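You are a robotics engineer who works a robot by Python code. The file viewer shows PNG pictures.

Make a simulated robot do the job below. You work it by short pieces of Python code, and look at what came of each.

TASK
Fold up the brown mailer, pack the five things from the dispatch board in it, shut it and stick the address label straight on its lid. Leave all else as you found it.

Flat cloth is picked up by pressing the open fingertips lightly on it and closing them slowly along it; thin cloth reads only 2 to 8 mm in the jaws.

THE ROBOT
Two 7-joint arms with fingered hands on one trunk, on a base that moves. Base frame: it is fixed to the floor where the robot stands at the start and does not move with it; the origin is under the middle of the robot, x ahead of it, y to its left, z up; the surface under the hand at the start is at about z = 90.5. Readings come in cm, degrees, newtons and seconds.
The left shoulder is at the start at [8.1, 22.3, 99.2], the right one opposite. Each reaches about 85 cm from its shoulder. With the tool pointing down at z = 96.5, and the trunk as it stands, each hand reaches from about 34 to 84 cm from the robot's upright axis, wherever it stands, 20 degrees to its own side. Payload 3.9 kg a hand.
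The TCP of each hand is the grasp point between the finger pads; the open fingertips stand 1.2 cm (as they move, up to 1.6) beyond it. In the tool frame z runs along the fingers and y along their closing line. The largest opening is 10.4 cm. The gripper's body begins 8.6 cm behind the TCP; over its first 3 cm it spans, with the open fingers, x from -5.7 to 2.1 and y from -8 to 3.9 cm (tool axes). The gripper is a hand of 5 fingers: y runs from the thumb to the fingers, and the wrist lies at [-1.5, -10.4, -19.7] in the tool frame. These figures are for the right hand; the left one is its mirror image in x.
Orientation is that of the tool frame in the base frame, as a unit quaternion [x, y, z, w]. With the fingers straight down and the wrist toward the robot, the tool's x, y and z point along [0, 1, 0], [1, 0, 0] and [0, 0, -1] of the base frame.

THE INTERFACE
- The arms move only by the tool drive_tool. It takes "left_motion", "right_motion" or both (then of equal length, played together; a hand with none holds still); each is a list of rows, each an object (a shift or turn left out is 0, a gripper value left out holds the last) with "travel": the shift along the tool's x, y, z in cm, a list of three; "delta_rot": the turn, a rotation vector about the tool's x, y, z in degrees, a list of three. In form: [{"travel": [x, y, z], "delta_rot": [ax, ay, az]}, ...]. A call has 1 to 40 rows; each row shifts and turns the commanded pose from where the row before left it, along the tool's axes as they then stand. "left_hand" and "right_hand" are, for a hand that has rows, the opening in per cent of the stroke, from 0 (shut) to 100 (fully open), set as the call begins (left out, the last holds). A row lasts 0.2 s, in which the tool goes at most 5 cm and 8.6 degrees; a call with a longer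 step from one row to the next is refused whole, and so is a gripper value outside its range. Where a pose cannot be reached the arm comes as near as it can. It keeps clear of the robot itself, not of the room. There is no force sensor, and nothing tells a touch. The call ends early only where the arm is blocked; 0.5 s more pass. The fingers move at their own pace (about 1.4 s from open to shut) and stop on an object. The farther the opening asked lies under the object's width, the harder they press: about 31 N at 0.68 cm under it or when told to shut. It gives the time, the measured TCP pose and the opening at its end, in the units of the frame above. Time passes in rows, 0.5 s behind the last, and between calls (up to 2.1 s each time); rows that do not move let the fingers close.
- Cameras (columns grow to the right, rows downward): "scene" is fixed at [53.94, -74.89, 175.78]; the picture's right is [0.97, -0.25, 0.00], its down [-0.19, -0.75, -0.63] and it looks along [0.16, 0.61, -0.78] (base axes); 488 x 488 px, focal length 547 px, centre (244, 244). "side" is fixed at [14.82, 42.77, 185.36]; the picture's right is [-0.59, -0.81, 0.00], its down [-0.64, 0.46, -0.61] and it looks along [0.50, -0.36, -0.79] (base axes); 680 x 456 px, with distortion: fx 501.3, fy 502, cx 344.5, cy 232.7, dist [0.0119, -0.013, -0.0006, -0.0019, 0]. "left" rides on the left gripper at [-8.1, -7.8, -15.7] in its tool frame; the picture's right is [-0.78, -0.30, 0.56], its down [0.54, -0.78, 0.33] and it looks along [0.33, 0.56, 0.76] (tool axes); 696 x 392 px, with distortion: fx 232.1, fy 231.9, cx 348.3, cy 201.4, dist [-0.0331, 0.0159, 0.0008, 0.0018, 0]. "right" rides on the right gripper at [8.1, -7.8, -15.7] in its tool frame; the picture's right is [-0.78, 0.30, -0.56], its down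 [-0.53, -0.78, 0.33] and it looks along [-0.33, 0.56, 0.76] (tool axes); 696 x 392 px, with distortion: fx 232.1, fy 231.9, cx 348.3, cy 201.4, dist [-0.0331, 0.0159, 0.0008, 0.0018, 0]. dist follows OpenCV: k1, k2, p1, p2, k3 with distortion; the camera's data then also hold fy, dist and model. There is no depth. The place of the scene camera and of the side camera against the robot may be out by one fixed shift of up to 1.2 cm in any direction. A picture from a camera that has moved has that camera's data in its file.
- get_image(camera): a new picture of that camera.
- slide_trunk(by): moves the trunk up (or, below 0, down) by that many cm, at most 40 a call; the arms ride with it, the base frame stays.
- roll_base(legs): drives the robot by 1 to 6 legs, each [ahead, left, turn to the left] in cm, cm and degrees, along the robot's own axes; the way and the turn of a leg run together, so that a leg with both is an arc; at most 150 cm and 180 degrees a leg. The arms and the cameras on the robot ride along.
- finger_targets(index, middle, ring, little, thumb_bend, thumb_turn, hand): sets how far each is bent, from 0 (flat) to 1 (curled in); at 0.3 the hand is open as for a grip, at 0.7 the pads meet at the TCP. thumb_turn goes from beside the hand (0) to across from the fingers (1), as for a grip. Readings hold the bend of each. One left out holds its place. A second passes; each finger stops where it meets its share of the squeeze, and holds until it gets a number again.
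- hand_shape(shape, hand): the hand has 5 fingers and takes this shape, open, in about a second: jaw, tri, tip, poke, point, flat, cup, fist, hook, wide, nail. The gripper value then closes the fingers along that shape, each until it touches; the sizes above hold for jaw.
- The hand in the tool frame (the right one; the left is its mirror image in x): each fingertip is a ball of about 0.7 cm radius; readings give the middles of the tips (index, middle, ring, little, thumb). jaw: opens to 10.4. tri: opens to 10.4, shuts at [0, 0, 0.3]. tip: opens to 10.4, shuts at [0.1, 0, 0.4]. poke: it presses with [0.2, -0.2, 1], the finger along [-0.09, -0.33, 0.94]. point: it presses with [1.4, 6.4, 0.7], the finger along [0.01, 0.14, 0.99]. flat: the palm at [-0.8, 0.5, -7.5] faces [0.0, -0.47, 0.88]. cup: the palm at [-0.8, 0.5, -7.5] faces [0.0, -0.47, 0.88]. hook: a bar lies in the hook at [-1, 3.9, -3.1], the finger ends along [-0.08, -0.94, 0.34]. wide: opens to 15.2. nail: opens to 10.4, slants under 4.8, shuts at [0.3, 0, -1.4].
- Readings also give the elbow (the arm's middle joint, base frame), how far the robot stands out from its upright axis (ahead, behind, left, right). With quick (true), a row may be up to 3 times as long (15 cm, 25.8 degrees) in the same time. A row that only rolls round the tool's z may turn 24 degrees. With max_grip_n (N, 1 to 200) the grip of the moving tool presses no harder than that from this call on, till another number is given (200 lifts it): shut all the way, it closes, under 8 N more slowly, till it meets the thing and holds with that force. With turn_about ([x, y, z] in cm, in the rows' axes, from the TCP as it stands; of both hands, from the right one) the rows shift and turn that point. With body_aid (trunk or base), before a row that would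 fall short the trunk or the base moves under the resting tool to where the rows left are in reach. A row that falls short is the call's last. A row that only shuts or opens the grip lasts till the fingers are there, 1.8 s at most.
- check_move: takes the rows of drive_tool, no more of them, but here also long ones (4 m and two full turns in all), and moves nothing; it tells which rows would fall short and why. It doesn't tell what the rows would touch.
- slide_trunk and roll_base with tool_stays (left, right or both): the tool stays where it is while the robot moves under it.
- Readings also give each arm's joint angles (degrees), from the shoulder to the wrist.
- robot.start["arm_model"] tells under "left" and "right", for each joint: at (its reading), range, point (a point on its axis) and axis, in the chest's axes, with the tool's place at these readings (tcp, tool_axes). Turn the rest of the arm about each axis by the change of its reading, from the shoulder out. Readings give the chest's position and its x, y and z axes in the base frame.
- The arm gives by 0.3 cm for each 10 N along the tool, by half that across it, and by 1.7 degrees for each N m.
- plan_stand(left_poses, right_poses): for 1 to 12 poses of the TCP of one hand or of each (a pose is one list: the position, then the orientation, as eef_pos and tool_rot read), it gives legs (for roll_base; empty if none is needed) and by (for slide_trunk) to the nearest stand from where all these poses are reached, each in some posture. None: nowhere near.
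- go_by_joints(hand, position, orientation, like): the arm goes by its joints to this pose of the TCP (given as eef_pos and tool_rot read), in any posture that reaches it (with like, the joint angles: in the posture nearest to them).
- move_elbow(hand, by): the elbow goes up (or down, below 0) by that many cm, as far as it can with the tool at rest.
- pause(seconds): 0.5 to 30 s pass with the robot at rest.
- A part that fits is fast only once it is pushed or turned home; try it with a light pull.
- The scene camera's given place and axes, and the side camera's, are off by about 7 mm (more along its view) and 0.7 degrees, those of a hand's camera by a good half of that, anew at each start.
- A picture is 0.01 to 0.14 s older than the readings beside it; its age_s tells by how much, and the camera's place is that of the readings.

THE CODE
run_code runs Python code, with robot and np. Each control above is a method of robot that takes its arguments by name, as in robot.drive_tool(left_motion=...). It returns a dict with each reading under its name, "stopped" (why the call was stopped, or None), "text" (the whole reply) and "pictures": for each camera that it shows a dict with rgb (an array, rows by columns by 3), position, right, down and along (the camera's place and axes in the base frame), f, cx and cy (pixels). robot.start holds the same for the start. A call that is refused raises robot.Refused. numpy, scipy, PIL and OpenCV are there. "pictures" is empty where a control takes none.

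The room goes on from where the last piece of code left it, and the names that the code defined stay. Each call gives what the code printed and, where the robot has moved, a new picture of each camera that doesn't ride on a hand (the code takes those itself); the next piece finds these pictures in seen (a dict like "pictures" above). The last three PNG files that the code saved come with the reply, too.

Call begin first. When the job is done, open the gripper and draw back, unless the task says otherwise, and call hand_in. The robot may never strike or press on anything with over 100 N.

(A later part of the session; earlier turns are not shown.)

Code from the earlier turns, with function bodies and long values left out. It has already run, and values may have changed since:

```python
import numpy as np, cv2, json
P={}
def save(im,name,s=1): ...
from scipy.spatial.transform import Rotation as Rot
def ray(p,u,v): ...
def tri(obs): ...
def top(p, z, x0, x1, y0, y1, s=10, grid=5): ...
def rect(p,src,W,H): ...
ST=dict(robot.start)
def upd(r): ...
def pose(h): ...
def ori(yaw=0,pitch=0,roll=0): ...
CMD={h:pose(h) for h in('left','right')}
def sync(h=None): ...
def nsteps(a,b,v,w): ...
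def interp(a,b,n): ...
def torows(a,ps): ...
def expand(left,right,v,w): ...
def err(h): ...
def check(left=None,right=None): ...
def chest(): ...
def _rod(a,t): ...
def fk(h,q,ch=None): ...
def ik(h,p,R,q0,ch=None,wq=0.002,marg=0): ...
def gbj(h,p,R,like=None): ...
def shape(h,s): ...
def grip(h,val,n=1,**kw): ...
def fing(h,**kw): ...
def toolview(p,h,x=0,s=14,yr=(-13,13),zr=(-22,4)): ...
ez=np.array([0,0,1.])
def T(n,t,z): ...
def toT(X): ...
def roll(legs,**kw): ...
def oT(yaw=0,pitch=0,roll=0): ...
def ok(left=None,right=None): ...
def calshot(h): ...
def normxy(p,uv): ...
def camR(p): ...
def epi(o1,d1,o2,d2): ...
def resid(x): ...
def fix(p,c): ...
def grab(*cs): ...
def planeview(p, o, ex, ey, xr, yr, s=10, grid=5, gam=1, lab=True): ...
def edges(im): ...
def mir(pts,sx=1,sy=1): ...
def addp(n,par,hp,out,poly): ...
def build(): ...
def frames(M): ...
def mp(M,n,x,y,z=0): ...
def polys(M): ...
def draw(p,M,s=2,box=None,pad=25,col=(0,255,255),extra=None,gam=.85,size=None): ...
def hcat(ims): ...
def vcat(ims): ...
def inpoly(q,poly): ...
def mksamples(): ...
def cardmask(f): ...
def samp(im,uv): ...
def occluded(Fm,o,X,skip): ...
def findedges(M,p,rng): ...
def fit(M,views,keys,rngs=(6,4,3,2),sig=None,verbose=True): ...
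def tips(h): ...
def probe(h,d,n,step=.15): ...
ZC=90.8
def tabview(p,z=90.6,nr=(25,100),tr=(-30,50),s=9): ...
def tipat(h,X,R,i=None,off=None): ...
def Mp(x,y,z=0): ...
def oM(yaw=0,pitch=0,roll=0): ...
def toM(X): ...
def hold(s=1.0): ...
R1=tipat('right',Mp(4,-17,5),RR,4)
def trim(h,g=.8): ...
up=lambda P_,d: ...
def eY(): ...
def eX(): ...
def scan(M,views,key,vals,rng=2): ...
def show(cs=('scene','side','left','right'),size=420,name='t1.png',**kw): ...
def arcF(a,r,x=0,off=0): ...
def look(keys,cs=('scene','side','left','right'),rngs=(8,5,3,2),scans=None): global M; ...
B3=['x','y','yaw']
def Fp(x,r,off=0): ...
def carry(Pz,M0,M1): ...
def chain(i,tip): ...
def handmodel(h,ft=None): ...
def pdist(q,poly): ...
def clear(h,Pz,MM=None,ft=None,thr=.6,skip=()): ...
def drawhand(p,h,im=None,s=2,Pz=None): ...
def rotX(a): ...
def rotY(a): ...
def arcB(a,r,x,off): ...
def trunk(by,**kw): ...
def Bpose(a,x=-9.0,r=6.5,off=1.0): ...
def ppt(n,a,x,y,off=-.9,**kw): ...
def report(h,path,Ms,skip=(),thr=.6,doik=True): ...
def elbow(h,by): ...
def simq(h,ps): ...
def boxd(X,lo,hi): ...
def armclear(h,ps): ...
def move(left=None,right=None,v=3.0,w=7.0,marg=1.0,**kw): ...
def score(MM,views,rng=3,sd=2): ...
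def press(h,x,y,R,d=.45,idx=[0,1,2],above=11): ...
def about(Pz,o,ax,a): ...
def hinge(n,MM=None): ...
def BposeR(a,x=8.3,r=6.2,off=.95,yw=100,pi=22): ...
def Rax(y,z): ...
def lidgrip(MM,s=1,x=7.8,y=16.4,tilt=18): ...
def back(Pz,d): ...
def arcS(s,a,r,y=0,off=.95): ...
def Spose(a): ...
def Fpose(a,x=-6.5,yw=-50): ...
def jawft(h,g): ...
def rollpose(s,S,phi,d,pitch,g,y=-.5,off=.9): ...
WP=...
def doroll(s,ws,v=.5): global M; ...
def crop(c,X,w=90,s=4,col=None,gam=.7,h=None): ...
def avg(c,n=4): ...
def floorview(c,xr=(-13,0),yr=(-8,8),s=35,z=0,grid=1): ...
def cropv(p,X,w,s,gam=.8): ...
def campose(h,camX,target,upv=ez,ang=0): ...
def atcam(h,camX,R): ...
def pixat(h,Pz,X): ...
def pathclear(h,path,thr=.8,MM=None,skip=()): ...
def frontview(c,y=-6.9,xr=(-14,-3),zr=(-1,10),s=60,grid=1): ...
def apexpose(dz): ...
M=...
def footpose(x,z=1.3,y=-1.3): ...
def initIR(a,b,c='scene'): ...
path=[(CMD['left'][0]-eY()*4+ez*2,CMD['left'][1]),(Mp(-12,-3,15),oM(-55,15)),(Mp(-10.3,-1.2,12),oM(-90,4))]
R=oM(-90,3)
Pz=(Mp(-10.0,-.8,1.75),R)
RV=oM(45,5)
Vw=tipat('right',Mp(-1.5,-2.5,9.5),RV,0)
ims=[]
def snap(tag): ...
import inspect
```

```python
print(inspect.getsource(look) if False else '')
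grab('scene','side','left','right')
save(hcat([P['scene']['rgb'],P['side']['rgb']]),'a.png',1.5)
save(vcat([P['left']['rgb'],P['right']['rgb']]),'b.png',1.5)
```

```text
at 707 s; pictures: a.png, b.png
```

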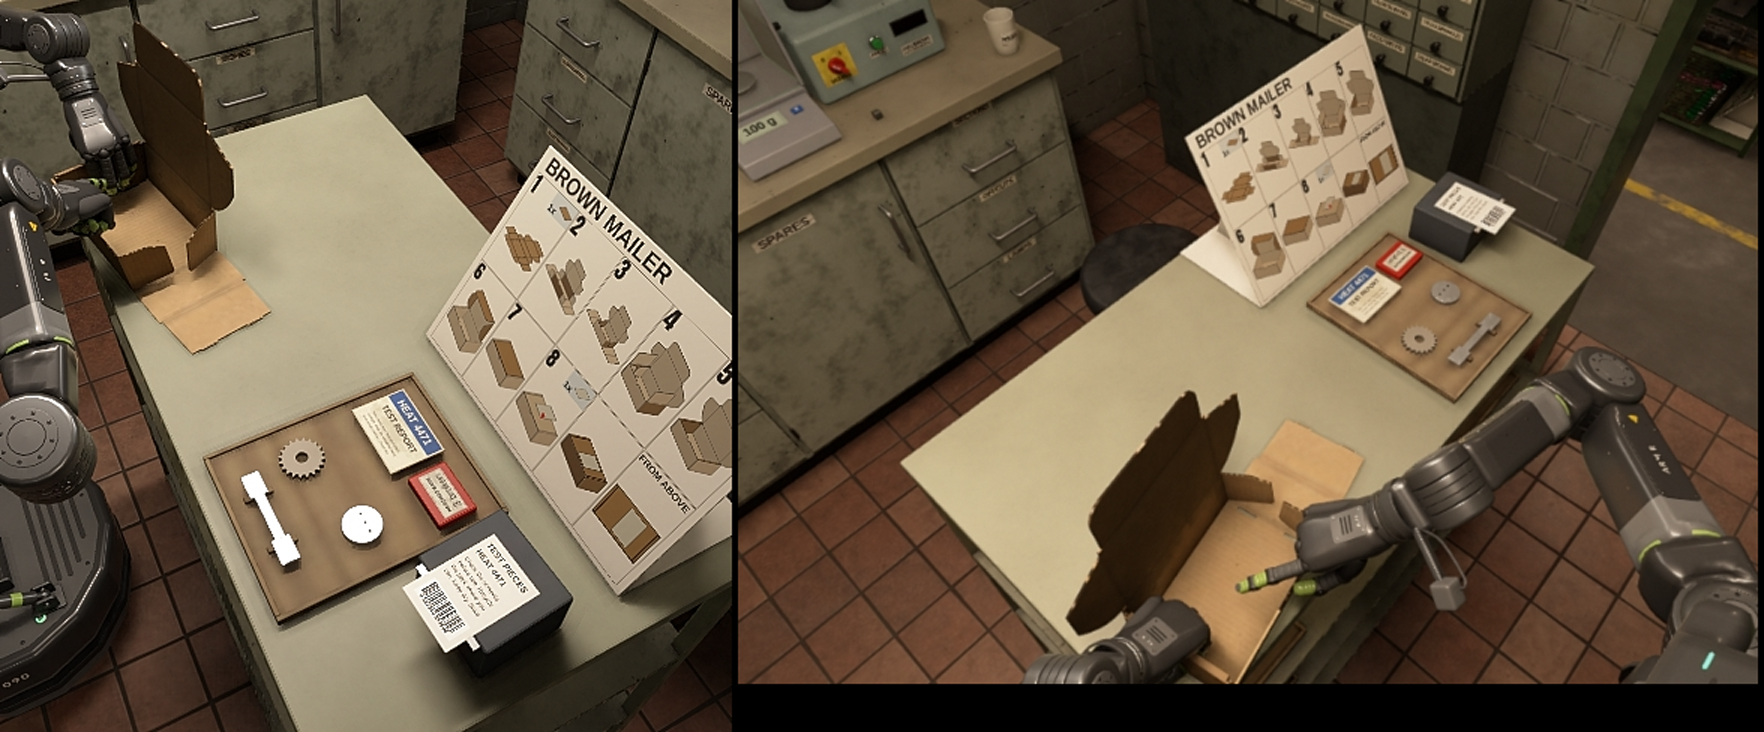

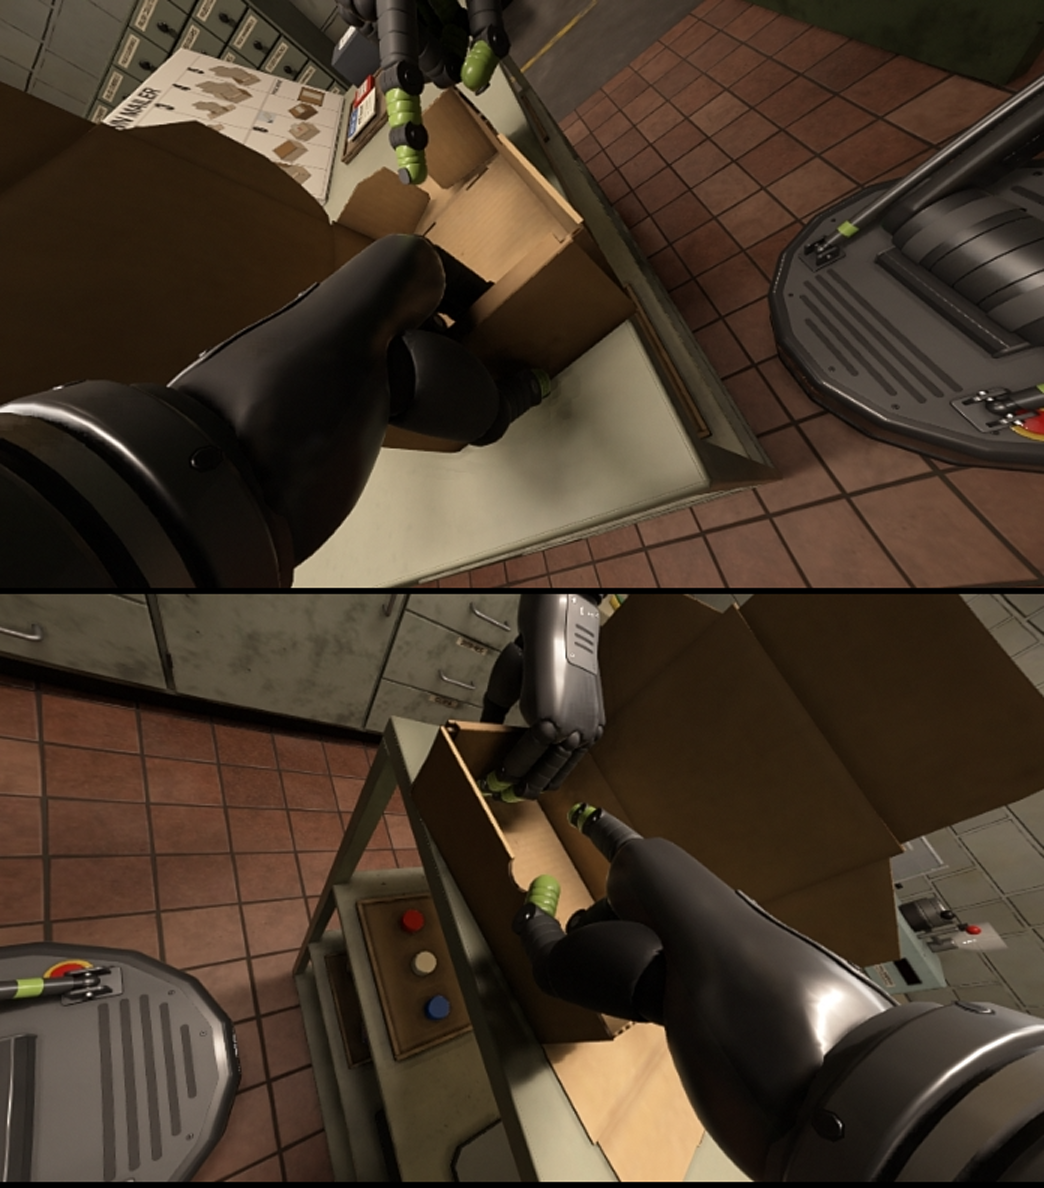

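```python
initIR((129.3,234.7),(180,208.7))
print(M['x'],M['y'],M['yaw'])
M.update(PL=90,IL=90,SL=90)
look(B3+['F','B','L'])
print({k:round(v,1) for k,v in M.items()})
print(toT(Mp(0,0,0)))
show()
```

```text
45.892835537235165 25.01166505717895 21.439308162058403
fit 884 0.47 {'x': 45.08, 'y': 24.92, 'yaw': 22.9, 'F': 85.0, 'B': 84.4, 'L': 0.3}
{'x': 45.1, 'y': 24.9, 'z': 90.8, 'yaw': 22.9, 'F': 85.0, 'B': 84.4, 'L': 0.3, 'LT': -0.8, 'FR': 81.8, 'BR': 70.4, 'LR': -1.2, 'SR': 1.1, 'PR': 0.0, 'IR': 0.0, 'FL': 78.9, 'BL': 79.4, 'LL': 0.0, 'SL': 90, 'PL': 90, 'IL': 90, 'rx': 0, 'ry': 0}
[49.37947626 14.65335556 90.8       ]
at 707 s; pictures: t1.png
```

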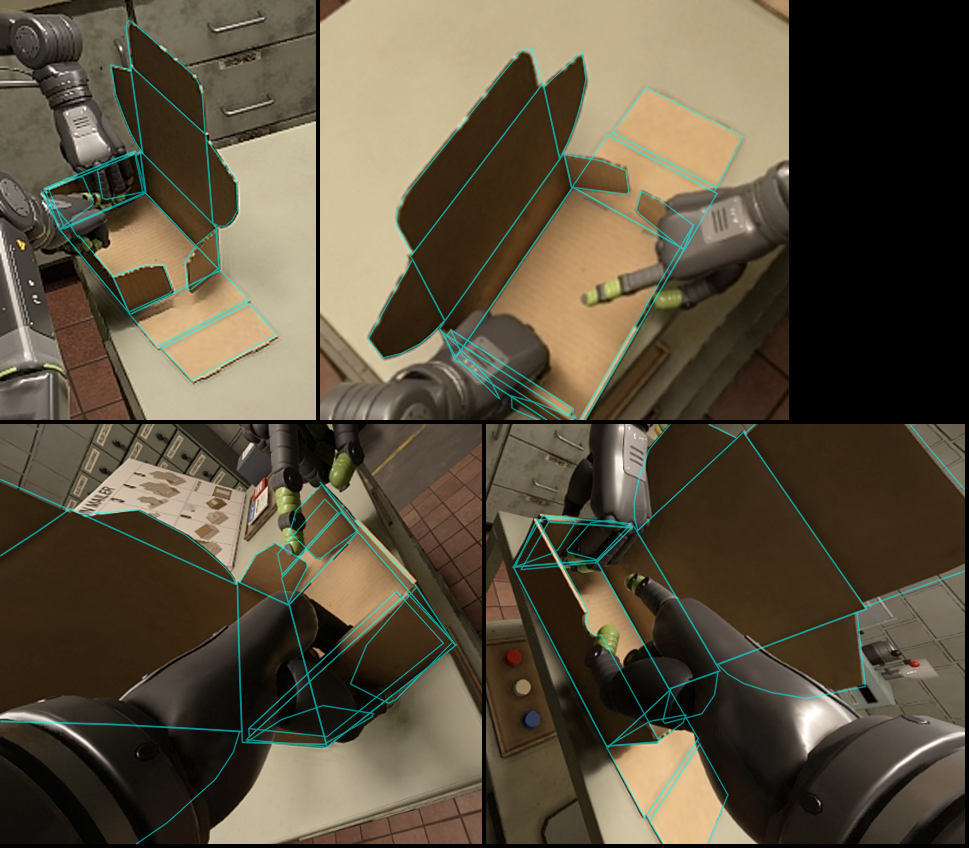

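```python
print([np.round(toM(t),2) for t in tips('left')])
print([np.round(toM(t),2) for t in tips('right')])
avg('scene',6); avg('side',6); avg('right',4); avg('left',4)
a=crop('scene',Mp(-10,0,3),w=90,s=6,gam=0.55)
b=crop('right',Mp(-10,0,3),w=110,s=5,gam=0.55)
c=crop('left',Mp(-10,-4,6),w=140,s=4,gam=0.6)
d=crop('side',Mp(-10,-2,5),w=100,s=5,gam=0.6)
save(vcat([hcat([a,b]),hcat([c,d])]),'a.png',1)
```

```text
[array([-9.67, -1.31,  1.38]), array([-9.56,  0.22,  1.45]), array([-9.5 ,  1.98,  1.78]), array([-9.46,  3.55,  3.04]), array([-11.35,  -0.61,   1.55])]
[array([-1.7 , -3.38,  9.54]), array([  6.39, -10.5 ,  11.91]), array([ 7.81, -9.89, 12.31]), array([ 8.74, -9.18, 12.6 ]), array([ 1.7 , -8.87,  9.08])]
at 707 s; pictures: a.png
```

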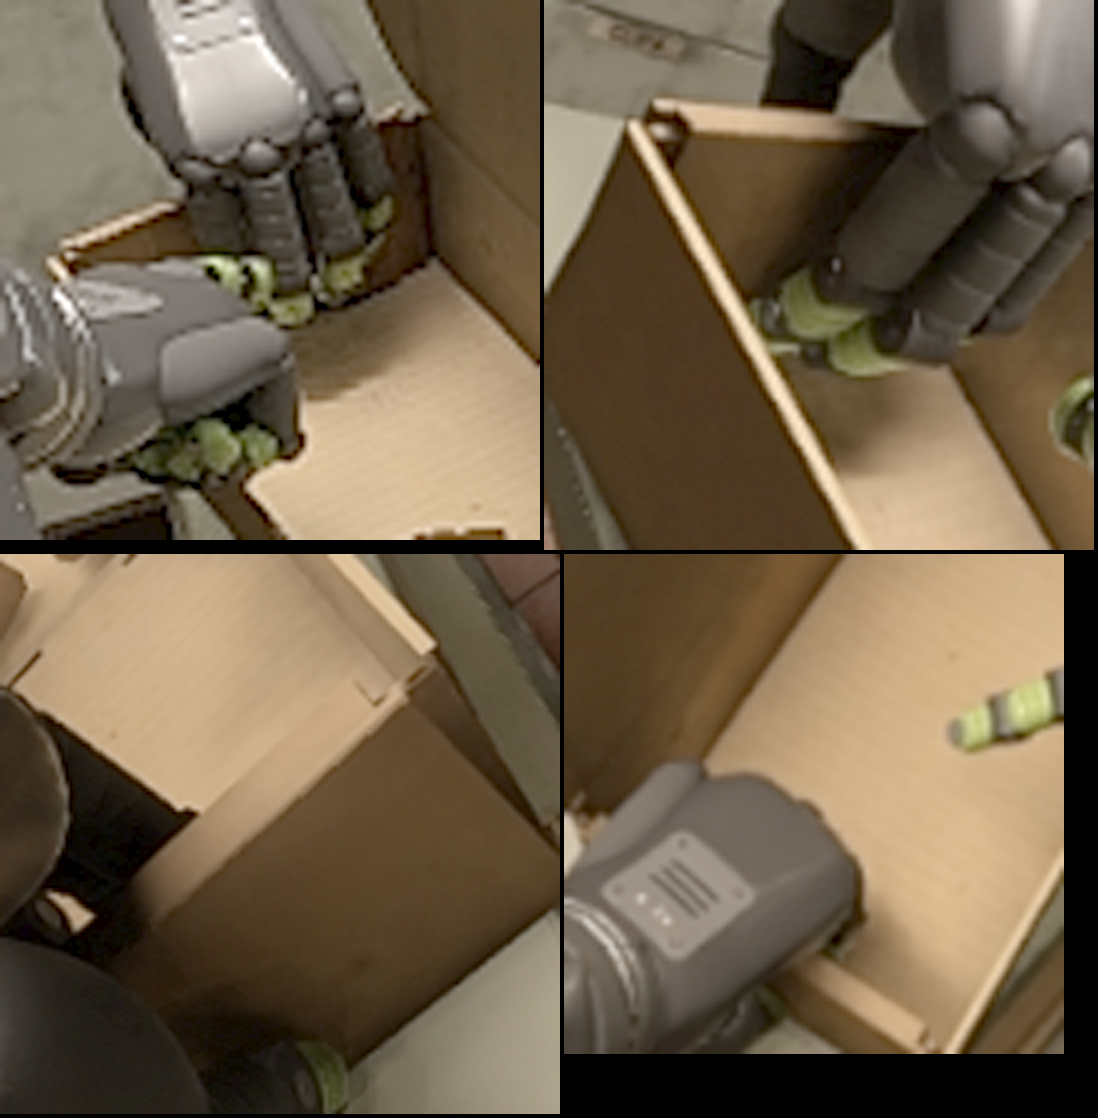

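```python
ims=[]
for g in (7,12,18,28,40):
    grip('left',g,2,max_grip_n=20)
    grab('right','scene')
    print(g,ST['left_width'],[np.round(toM(t),2) for t in np.array(tips('left'))[[0,4]]])
    ims.append(vcat([crop('right',Mp(-10,0,3),w=110,s=3,gam=0.55),crop('scene',Mp(-10,0,3),w=82,s=4,gam=0.55)]))
save(hcat(ims),'a.png',1)
```

```text
7 0.88 [array([-9.47, -1.35,  1.39]), array([-11.77,  -0.51,   1.44])]
12 1.16 [array([-9.29, -1.24,  1.32]), array([-11.77,  -0.48,   1.39])]
18 1.59 [array([-8.86, -1.42,  1.32]), array([-12.11,  -0.25,   1.32])]
28 2.7 [array([-8.39, -1.46,  1.4 ]), array([-12.52,  -0.2 ,   1.25])]
40 3.82 [array([-7.7 , -1.56,  1.42]), array([-13.18,  -0.2 ,   1.26])]
at 712 s; pictures: scene, side, a.png
```

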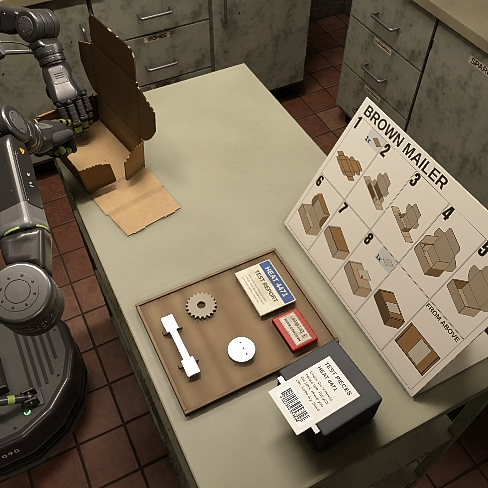

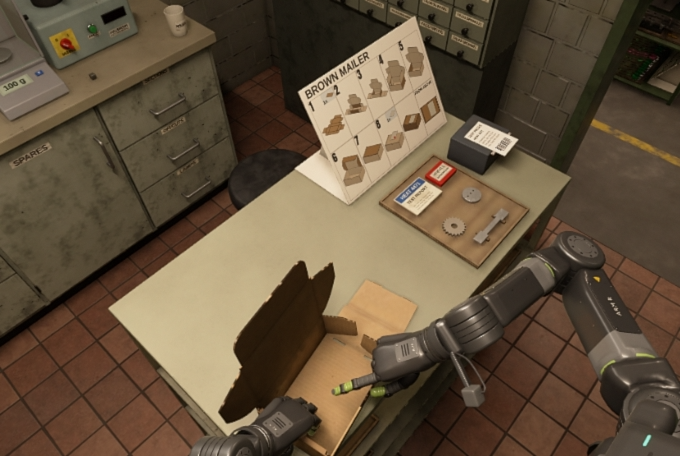

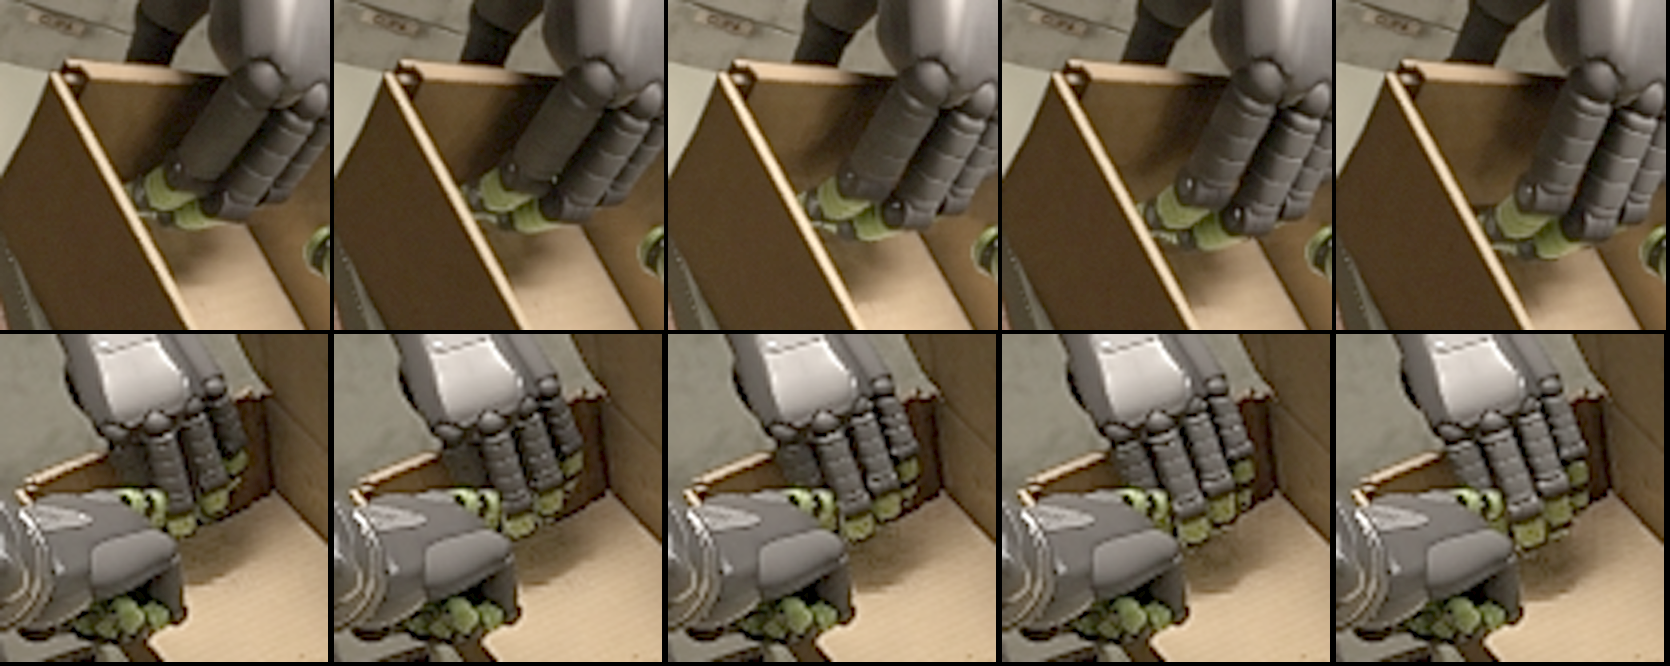

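```python
sync()
L0=pose('left'); R0=pose('right')
move(left=up(L0,10), right=up(R0,6), v=2)
hold(1)
look(B3+['F','B','L','SL','FR','BR'])
print({k:round(v,1) for k,v in M.items()})
avg('scene',6); avg('side',6); avg('right',4); avg('left',4)
a=crop('scene',Mp(-10,0,3),w=90,s=6,gam=0.55)
b=crop('right',Mp(-10,0,3),w=110,s=5,gam=0.55)
c=crop('left',Mp(-10,-2,4),w=140,s=4,gam=0.6)
d=crop('side',Mp(-10,-2,5),w=100,s=5,gam=0.6)
save(vcat([hcat([a,b]),hcat([c,d])]),'a.png',1)
```

```text
left [ 40.59  34.07 102.76] err [ 0.07 -0.18  0.24] 0.0 w 3.81 q [ 98  44 -76  99 116 -71 -34]
right [ 37.39  16.34 103.18] err [-0.21 -0.16  0.16] 0.0 w 5.11 q [ 88  46 -59 131  78 -79  37]
fit 1107 0.45 {'x': 45.12, 'y': 24.7, 'yaw': 22.9, 'F': 83.8, 'B': 83.6, 'L': 1.4, 'SL': 87.9, 'FR': 85.1, 'BR': 69.9}
{'x': 45.1, 'y': 24.7, 'z': 90.8, 'yaw': 22.9, 'F': 83.8, 'B': 83.6, 'L': 1.4, 'LT': -0.8, 'FR': 85.1, 'BR': 69.9, 'LR': -1.2, 'SR': 1.1, 'PR': 0.0, 'IR': 0.0, 'FL': 78.9, 'BL': 79.4, 'LL': 0.0, 'SL': 87.9, 'PL': 90, 'IL': 90, 'rx': 0, 'ry': 0}
at 715 s; pictures: scene, side, a.png
```

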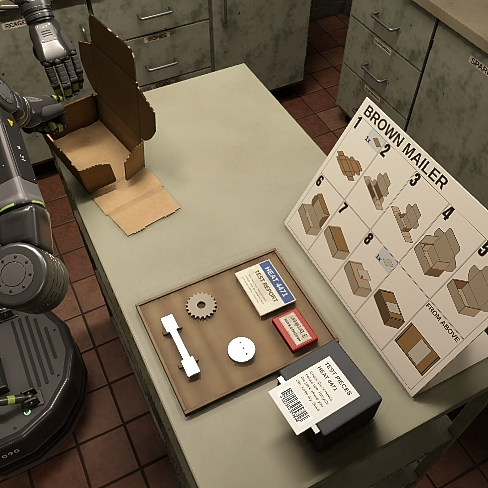

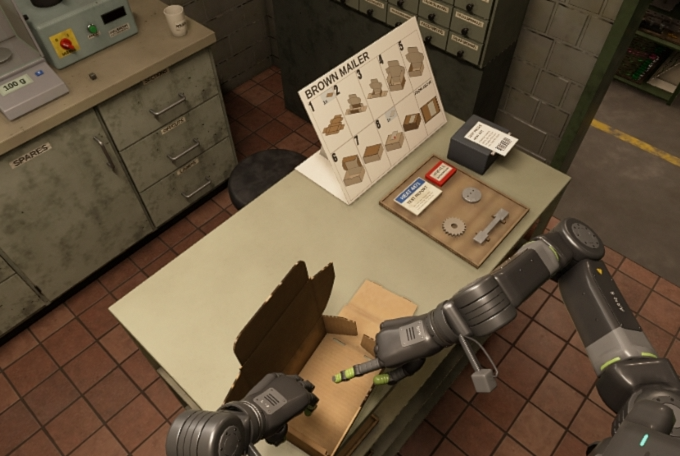

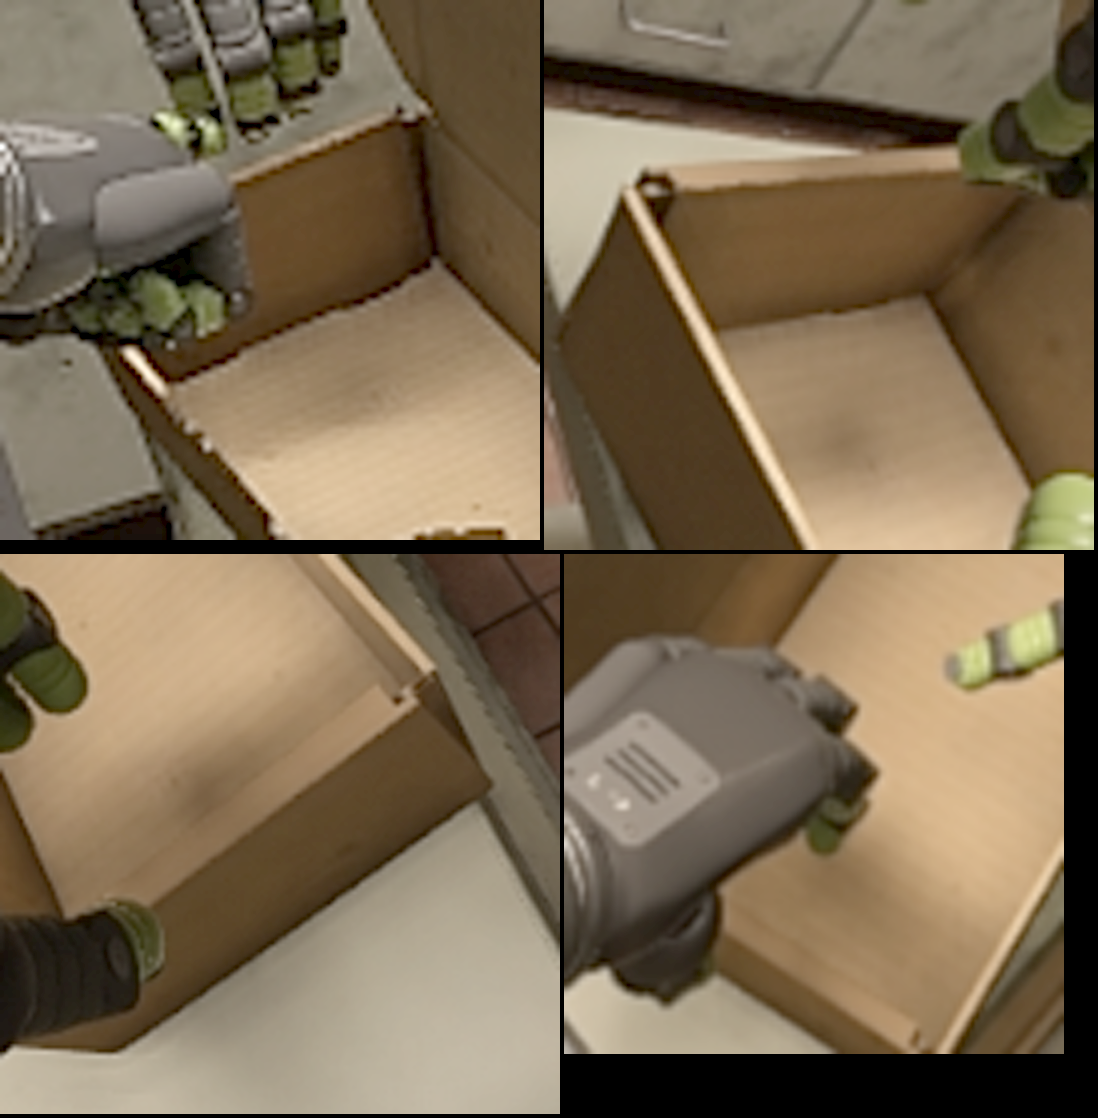

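```python
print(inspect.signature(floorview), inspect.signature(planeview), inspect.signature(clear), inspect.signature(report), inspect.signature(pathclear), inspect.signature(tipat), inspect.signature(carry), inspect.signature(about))
ims=[planeview(P[c],Mp(0,0,0),eX(),eY(),(-13,-5),(-8,8),40,1,0.55) for c in ('scene','right')]
ims+=[planeview(P[c],Mp(0,0,7.5),eX(),eY(),(-13,-5),(-9,9),36,1,0.7) for c in ('side','left','right')]
save(hcat(ims),'a.png',1)
```

```text
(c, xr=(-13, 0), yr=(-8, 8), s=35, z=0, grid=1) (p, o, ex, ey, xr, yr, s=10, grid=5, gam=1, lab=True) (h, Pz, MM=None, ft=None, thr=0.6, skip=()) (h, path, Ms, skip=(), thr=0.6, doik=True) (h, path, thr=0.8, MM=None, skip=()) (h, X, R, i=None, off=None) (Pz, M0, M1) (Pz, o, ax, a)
at 715 s; pictures: a.png
```

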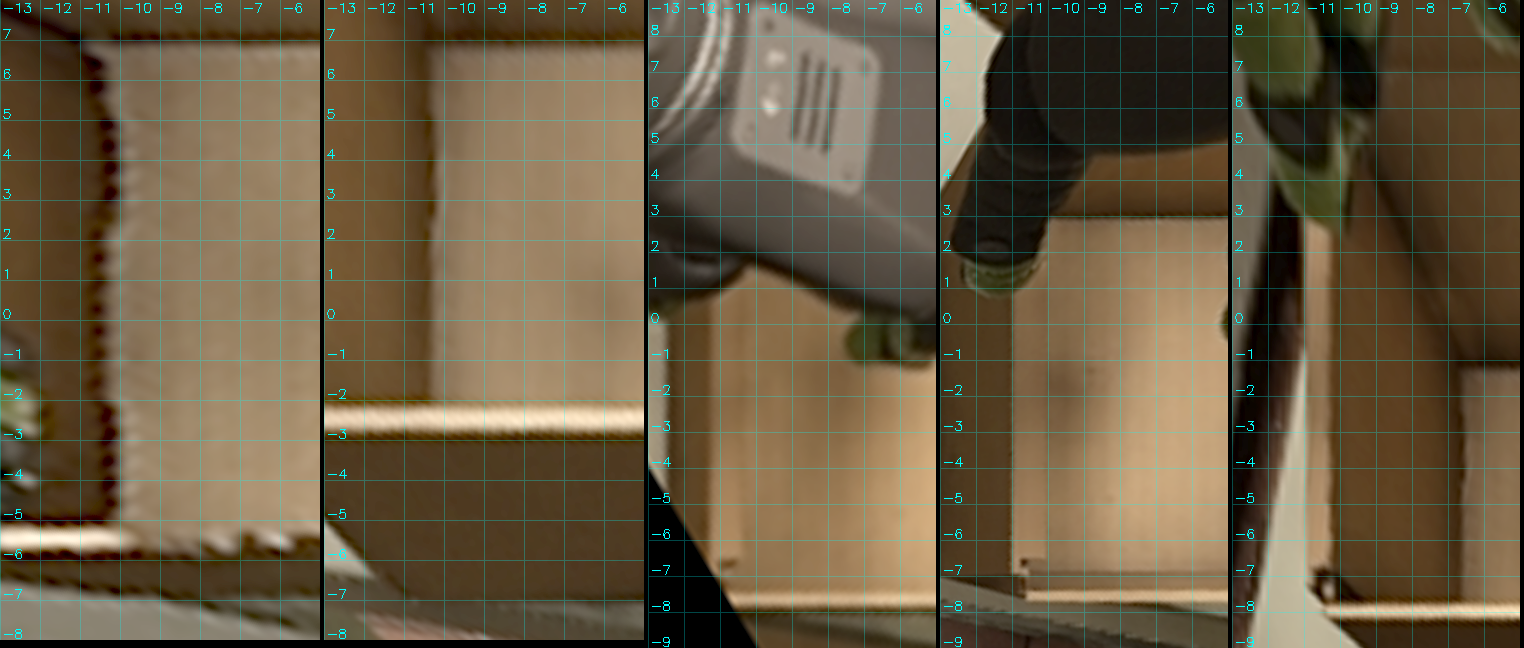

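```python
Mn=dict(M); c=T(50.5,14.5,ZC); Mn.update(x=c[0],y=c[1],yaw=12.4)
Lg=(pose('left')[0].copy(),CMD['left'][1]) if False else None
RL=CMD['left'][1]
print(CMD['left'], CMD['right'])
Lg=(Mp(-10.55,-0.5,4.2),RL)
Ln=carry(Lg,M,Mn)
print(Ln, toT(Ln[0]))
print(ok(left=[up(Lg,8),Lg,Ln]))
R1=(T(46,-8,108),oT(70,0,0))
print(ok(right=[R1]))
print(ST['chest position'], ST['right_elbow'], ST['left_elbow'])
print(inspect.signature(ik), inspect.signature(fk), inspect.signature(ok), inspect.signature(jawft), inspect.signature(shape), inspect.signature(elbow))
```

```text
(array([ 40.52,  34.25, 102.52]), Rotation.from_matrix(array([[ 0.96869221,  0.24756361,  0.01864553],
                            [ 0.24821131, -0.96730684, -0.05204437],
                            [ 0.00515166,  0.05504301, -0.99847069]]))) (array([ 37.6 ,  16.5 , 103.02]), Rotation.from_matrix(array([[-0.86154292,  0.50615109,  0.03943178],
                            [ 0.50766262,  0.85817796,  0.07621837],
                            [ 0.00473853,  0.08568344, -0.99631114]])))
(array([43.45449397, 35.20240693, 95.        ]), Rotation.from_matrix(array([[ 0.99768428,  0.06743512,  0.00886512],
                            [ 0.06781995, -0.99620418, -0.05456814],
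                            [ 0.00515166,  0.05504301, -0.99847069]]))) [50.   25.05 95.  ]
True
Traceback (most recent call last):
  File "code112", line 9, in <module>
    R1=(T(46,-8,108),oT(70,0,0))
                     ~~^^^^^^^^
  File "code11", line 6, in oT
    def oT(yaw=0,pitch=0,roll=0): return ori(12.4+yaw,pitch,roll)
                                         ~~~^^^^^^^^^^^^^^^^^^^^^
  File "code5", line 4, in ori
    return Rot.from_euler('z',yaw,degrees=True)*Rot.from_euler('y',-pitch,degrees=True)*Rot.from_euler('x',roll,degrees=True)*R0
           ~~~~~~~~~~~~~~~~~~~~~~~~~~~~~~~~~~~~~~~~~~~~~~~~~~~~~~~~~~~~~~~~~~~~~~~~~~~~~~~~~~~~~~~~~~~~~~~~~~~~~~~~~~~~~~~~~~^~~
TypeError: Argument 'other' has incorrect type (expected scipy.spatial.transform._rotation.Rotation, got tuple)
at 715 s; pictures: scene, side
```

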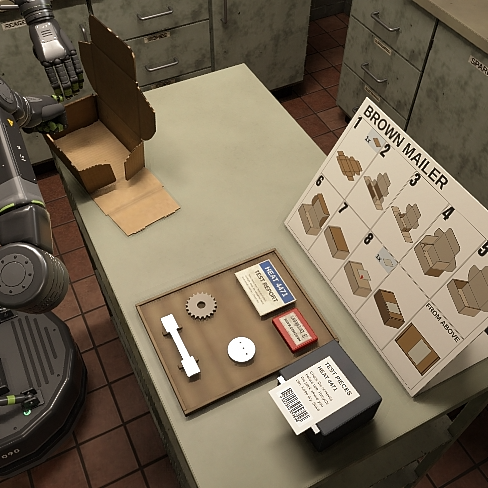

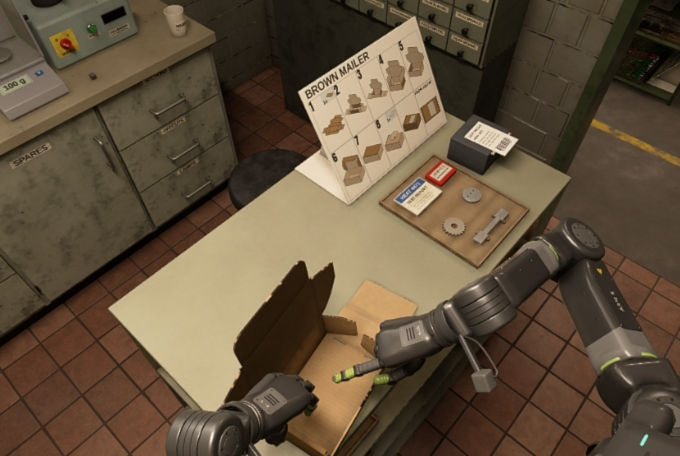

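```python
R0=Rot.from_matrix(np.array([[0,1,0],[1,0,0],[0,0,-1]]).T)
print(oT(0,0,0).as_matrix().round(2))
import types,dis,builtins
def gl(co):
    s={i.argval for i in dis.get_instructions(co) if i.opname=='LOAD_GLOBAL'}
    for k in co.co_consts:
        if isinstance(k,types.CodeType): s|=gl(k)
    return s
G=globals(); used={}
for k,v in list(G.items()):
    if isinstance(v,types.FunctionType) and v.__code__.co_filename.startswith('code'):
        for n in gl(v.__code__):
            if n in G and not callable(G[n]) and not isinstance(G[n],types.ModuleType): used.setdefault(n,[]).append(k)
print({k:(type(G[k]).__name__,v[:3]) for k,v in used.items()})
print(sorted(k for k,v in G.items() if isinstance(v,types.FunctionType)))
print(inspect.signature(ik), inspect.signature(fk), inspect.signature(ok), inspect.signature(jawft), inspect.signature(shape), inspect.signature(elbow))
print(ST['chest position'], ST['right_elbow'], ST['left_elbow'])
```

```text
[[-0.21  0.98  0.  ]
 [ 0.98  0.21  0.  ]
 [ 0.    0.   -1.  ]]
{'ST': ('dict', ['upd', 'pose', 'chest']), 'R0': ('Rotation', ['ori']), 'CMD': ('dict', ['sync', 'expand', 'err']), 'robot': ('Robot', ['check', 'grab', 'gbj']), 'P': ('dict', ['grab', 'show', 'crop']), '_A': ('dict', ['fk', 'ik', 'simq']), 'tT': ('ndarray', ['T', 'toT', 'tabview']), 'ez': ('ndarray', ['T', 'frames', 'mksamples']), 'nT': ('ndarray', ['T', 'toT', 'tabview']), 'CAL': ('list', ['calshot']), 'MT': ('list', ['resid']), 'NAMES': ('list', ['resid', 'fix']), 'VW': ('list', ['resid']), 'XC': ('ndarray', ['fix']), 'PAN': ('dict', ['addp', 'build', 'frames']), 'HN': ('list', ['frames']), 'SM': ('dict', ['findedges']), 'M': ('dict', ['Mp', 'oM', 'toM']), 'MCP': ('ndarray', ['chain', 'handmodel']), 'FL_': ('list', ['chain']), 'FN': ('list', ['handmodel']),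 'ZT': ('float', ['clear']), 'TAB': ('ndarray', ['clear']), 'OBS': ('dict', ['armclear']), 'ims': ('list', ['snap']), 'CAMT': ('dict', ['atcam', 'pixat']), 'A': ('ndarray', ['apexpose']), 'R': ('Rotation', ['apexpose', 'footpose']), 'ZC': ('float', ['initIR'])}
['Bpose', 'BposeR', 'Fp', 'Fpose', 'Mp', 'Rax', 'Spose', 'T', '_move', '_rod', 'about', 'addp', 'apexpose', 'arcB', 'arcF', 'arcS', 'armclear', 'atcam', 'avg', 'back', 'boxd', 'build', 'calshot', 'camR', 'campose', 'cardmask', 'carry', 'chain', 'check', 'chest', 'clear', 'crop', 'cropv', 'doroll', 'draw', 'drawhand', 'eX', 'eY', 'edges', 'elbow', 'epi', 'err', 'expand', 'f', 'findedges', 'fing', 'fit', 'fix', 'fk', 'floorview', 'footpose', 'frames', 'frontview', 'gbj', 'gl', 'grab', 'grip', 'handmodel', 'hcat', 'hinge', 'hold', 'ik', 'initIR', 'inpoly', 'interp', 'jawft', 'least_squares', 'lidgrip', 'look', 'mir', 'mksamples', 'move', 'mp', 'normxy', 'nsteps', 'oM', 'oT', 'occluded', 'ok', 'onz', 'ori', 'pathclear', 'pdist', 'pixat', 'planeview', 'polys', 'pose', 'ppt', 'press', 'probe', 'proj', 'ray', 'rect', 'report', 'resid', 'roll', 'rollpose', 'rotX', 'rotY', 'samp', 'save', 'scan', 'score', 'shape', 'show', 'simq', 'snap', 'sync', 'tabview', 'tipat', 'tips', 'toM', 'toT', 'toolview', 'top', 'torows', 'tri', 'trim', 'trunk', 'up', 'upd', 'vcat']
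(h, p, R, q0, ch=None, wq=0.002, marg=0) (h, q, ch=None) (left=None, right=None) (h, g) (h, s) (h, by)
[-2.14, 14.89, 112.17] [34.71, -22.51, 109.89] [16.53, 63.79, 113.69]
at 715 s; pictures: none, as the robot has not moved
```

```python
Ra=(T(44,-8,106),oT(65,0,0))
print(ok(right=[Ra]))
move(right=Ra)
shape('right','flat'); hold(0.6)
print(ST['right_fingertips'], ST['right_bend'])
move(left=[up(Lg,7),Lg],v=1.5)
trim('left',Lg) if False else None
grip('left',0,3,max_grip_n=15)
print(ST['left_width'],[np.round(toM(t),2) for t in tips('left')])
look(B3)
show()
```

```text
True
right [ 44.19   1.49 106.16] err [-0.5  -0.14  0.16] 0.4 w 5.11 q [ 83  63 -49 110 106 -85 -15]
[[1.22, 9.59, -2.5], [-1.14, 10.64, -1.9], [-3.28, 9.8, -2.41], [-5.58, 7.55, -3.62], [4.01, 5.74, -4.7]] [0.0, 0.0, 0.0, 0.0, 0.7, 0.0]
left [40.65 34.21 95.11] err [ 0.09 -0.02  0.11] 0.1 w 3.81 q [ 89  46 -78 101 110 -64 -37]
0.34 [array([-9.42, -1.17,  3.9 ]), array([-9.49,  0.57,  3.94]), array([-9.39,  2.25,  4.32]), array([-9.22,  3.68,  5.55]), array([-11.39,  -0.38,   3.97])]
fit 1040 0.48 {'x': 45.42, 'y': 24.68, 'yaw': 24.9}
at 722 s; pictures: scene, side, t1.png
```

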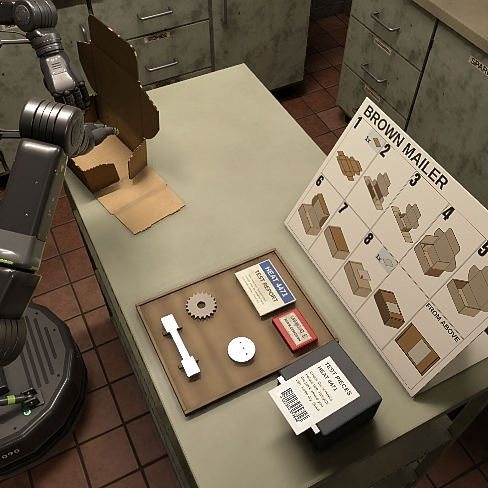

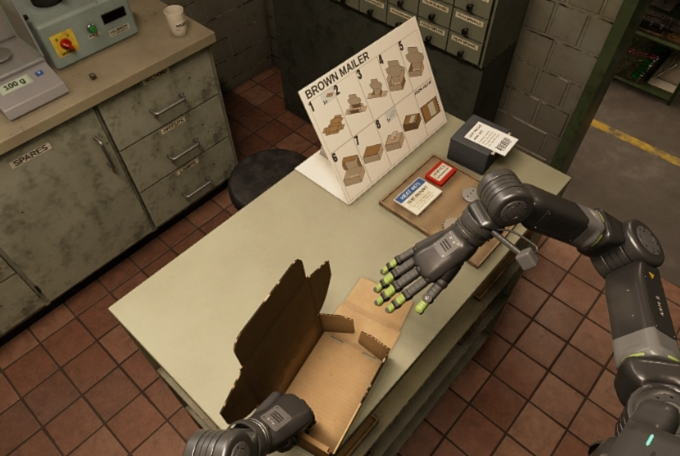

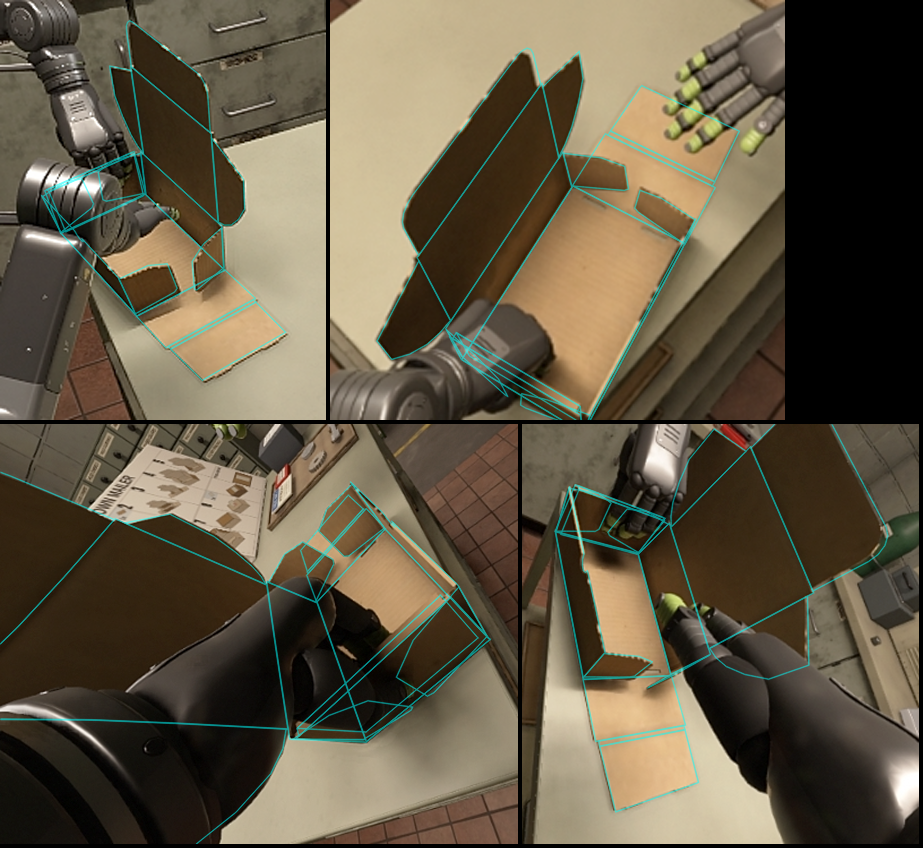

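```python
Ln=carry(CMD['left'],M,Mn)
move(left=Ln,v=0.5,w=1.5)
M.update(x=Mn['x'],y=Mn['y'],yaw=Mn['yaw'])
look(B3+['F','B','L','FR','BR'])
print(toT(Mp(0,0,0)))
print([(j['range']) for j in robot.start['arm_model']['right']['joints']] if 'joints' in robot.start['arm_model']['right'] else robot.start['arm_model']['right'])
tipoff=np.array([-1.14,10.64,-1.9])
q=np.array(ST['right_joint angles'])
for yaw in (45,55,65,75,90):
  for pit in (-10,0,10):
    Rr=oM(yaw,pit,0)
    X=Mp(28,-1,0.8); p=X-Rr.apply(tipoff)
    print(yaw,pit,toT(p).round(1),ik('right',p,Rr,q))
```

```text
left [43.24 35.16 95.1 ] err [-0.29 -0.23  0.1 ] 0.5 w 0.33 q [ 88  39 -76  87 117 -76 -55]
fit 1116 0.46 {'x': 46.31, 'y': 25.06, 'yaw': 14.4, 'F': 84.0, 'B': 84.3, 'L': 0.4, 'FR': 82.1, 'BR': 70.3}
[50.60978879 14.53275154 90.8       ]
{'at': [133.99, 49.55, -59.39, 104.11, -88.72, 115.3, -126.48], 'range': [[-66.0, 170.0], [-23.0, 147.0], [-147.0, 147.0], [2.0, 144.0], [-164.0, 164.0], [-115.0, 115.0], [-172.0, 172.0]], 'point': [[3.73, -15.29, 0.03], [3.73, -22.24, 0.03], [8.31, -29.72, 4.48], [19.21, -46.05, 16.49], [20.16, -40.21, 24.41], [20.13, -25.25, 38.52], [24.44, -25.25, 35.1]], 'axis': [[-0.0002, -1.0, 0.0006], [0.6964, -0.0006, -0.7177], [0.4655, -0.7608, 0.4523], [-0.8775, -0.33, 0.348], [-0.0014, 0.7275, 0.6861], [-0.499, 0.5941, -0.6309], [0.7841, -0.0005, -0.6206]], 'slides': [False, False, False, False, False, False, False], 'tcp': [35.22, -23.76, 22.07], 'tool_axes': [[0.0001, 1.0, -0.0007], [0.9675, 0.0001, 0.2527], [0.2527, -0.0007, -0.9675]]}
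45 -10 [ 42.4 -20.6  91.6] (array([ 68.03119304,  81.28654656, -59.75614761, 110.85236362,
        96.50792614, -69.42171256, -19.5434157 ]), np.float64(0.00042440833073892164))
45 0 [ 42.5 -20.5  89.7] (array([ 64.68055538,  87.5214636 , -64.54845086, 112.0795513 ,
       103.91277774, -52.63641692, -28.55413994]), np.float64(0.0008449625572054371))
45 10 [ 42.8 -20.1  87.9] (array([ 62.79246784,  91.12248295, -71.42908004, 111.62482519,
       116.80892603, -37.65103613, -43.77172052]), np.float64(0.0015338987510513187))
55 -10 [ 43.7 -21.9  91.6] (array([ 68.05571148,  78.06503014, -58.41791279, 103.58028042,
       100.98348272, -73.93344071, -34.20609825]), np.float64(0.00039849957651774746))
55 0 [ 43.8 -21.8  89.7] (array([ 62.89206663,  83.26476089, -60.58494345, 103.40111037,
       110.99521463, -60.31356874, -44.46841467]), np.float64(0.0008859590556037926))
55 10 [ 44.1 -21.4  87.9] (array([ 58.48929979,  86.25716135, -64.24472572, 101.84204157,
       125.42643149, -49.00610932, -59.56514812]), np.float64(0.0016397437148563312))
65 -10 [ 45.3 -23.   91.6] (array([ 68.80677866,  73.71927892, -57.26360594,  95.82663492,
       103.49178424, -79.91504692, -47.42641647]), np.float64(0.0005232493810260132))
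65 0 [ 45.4 -22.8  89.7] (array([ 61.39554629,  77.3518875 , -55.60388438,  94.16146926,
       113.57995934, -70.30173339, -56.98785209]), np.float64(0.0008768467728759144))
65 10 [ 45.5 -22.4  87.9] (array([ 53.2086968 ,  79.08451275, -53.69396085,  91.3928691 ,
       125.90033668, -62.97956472, -69.04157916]), np.float64(0.0014228630357813936))
75 -10 [ 47.  -23.8  91.6] (array([ 70.85782601,  68.69988499, -57.24553956,  87.69424812,
       104.46425809, -86.38938845, -59.64544412]), np.float64(0.0007716068722192835))
75 0 [ 47.1 -23.6  89.7] (array([ 62.68226266,  70.42847228, -52.63673337,  84.40945215,
       113.14005389, -81.00014065, -67.7169779 ]), np.float64(0.0009279021820350053))
75 10 [ 47.2 -23.1  87.9] (array([ 53.43736401,  70.1604884 , -46.64487586,  80.24235997,
       121.91352512, -77.97517856, -76.33177823]), np.float64(0.0011530113296767083))
90 -10 [ 49.8 -24.3  91.6] (array([ 76.0438894 ,  60.65754879, -60.03105747,  74.93297579,
       104.34847979, -95.38802722, -77.20380478]), np.float64(0.001375213515645575))
90 0 [ 49.8 -24.2  89.7] (array([ 69.90904028,  60.08157613, -54.96960865,  68.74067455,
       110.96346401, -94.85423452, -83.71096093]), np.float64(0.0015958631405220618))
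90 10 [ 49.8 -23.7  87.9] (array([ 64.07632854,  58.01825506, -49.67071994,  61.71954587,
       116.89916674, -96.08532853, -89.9175506 ]), np.float64(0.0018899096241224078))
at 725 s; pictures: scene, side
```

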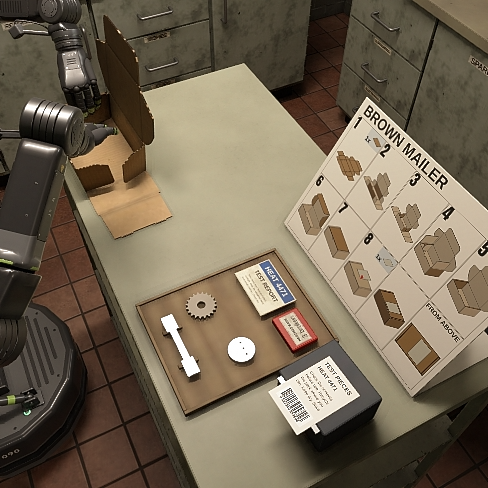

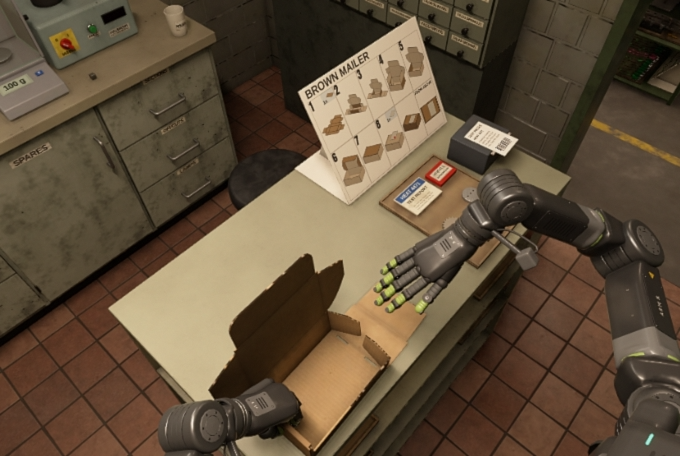

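```python
def shov(x,z,y=-1.5,yaw=68,pit=-5):
    Rr=oM(yaw,pit,0); return (Mp(x,y,z)-Rr.apply(tipoff),Rr)
move(right=[shov(29,10),shov(29,3)],v=2.5)
print([np.round(toM(t),2) for t in tips('right')], ST['right_elbow'])
Lh=CMD['left']
Lt=up(about(Lh,Mp(-10.7,0,-0.2),eY(),-9),0.1)
print(toM(Lt[0]),toM(Lh[0]))
move(left=Lt,v=0.5,w=2)
hold(0.4)
grab('scene','side','right','left')
save(hcat([crop('right',Mp(20,0,1),w=260,s=3),crop('scene',Mp(10,0,3),w=195,s=4)]),'a.png',1)
```

```text
right [ 49.17 -14.16  93.1 ] err [-0.31 -0.24  0.27] 0.4 w 0.0 q [ 64  76 -50  94 109 -81 -54]
[array([29.21, -4.37,  3.98]), array([29.19, -1.8 ,  3.3 ]), array([30.74, -0.13,  3.88]), array([33.59,  1.18,  5.28]), array([31.6 , -8.4 ,  6.46])] [21.82, -34.88, 108.6]
[-11.3799742   -0.13040931   4.24714922] [-10.69155863  -0.13040931   4.2       ]
left [43.27 35.92 95.16] err [-0.09 -0.13  0.11] 0.5 w 0.38 q [ 83  43 -72  87 122 -73 -62]
Traceback (most recent call last):
  File "code116", line 9, in <module>
    hold(0.4)
    ~~~~^^^^^
  File "code23", line 7, in hold
    def hold(s=1.0): upd(robot.pause(seconds=s))
                         ~~~~~~~~~~~^^^^^^^^^^^
Refused: 0.4 is not a number from 0.5 to 30
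at 729 s; pictures: scene, side
```

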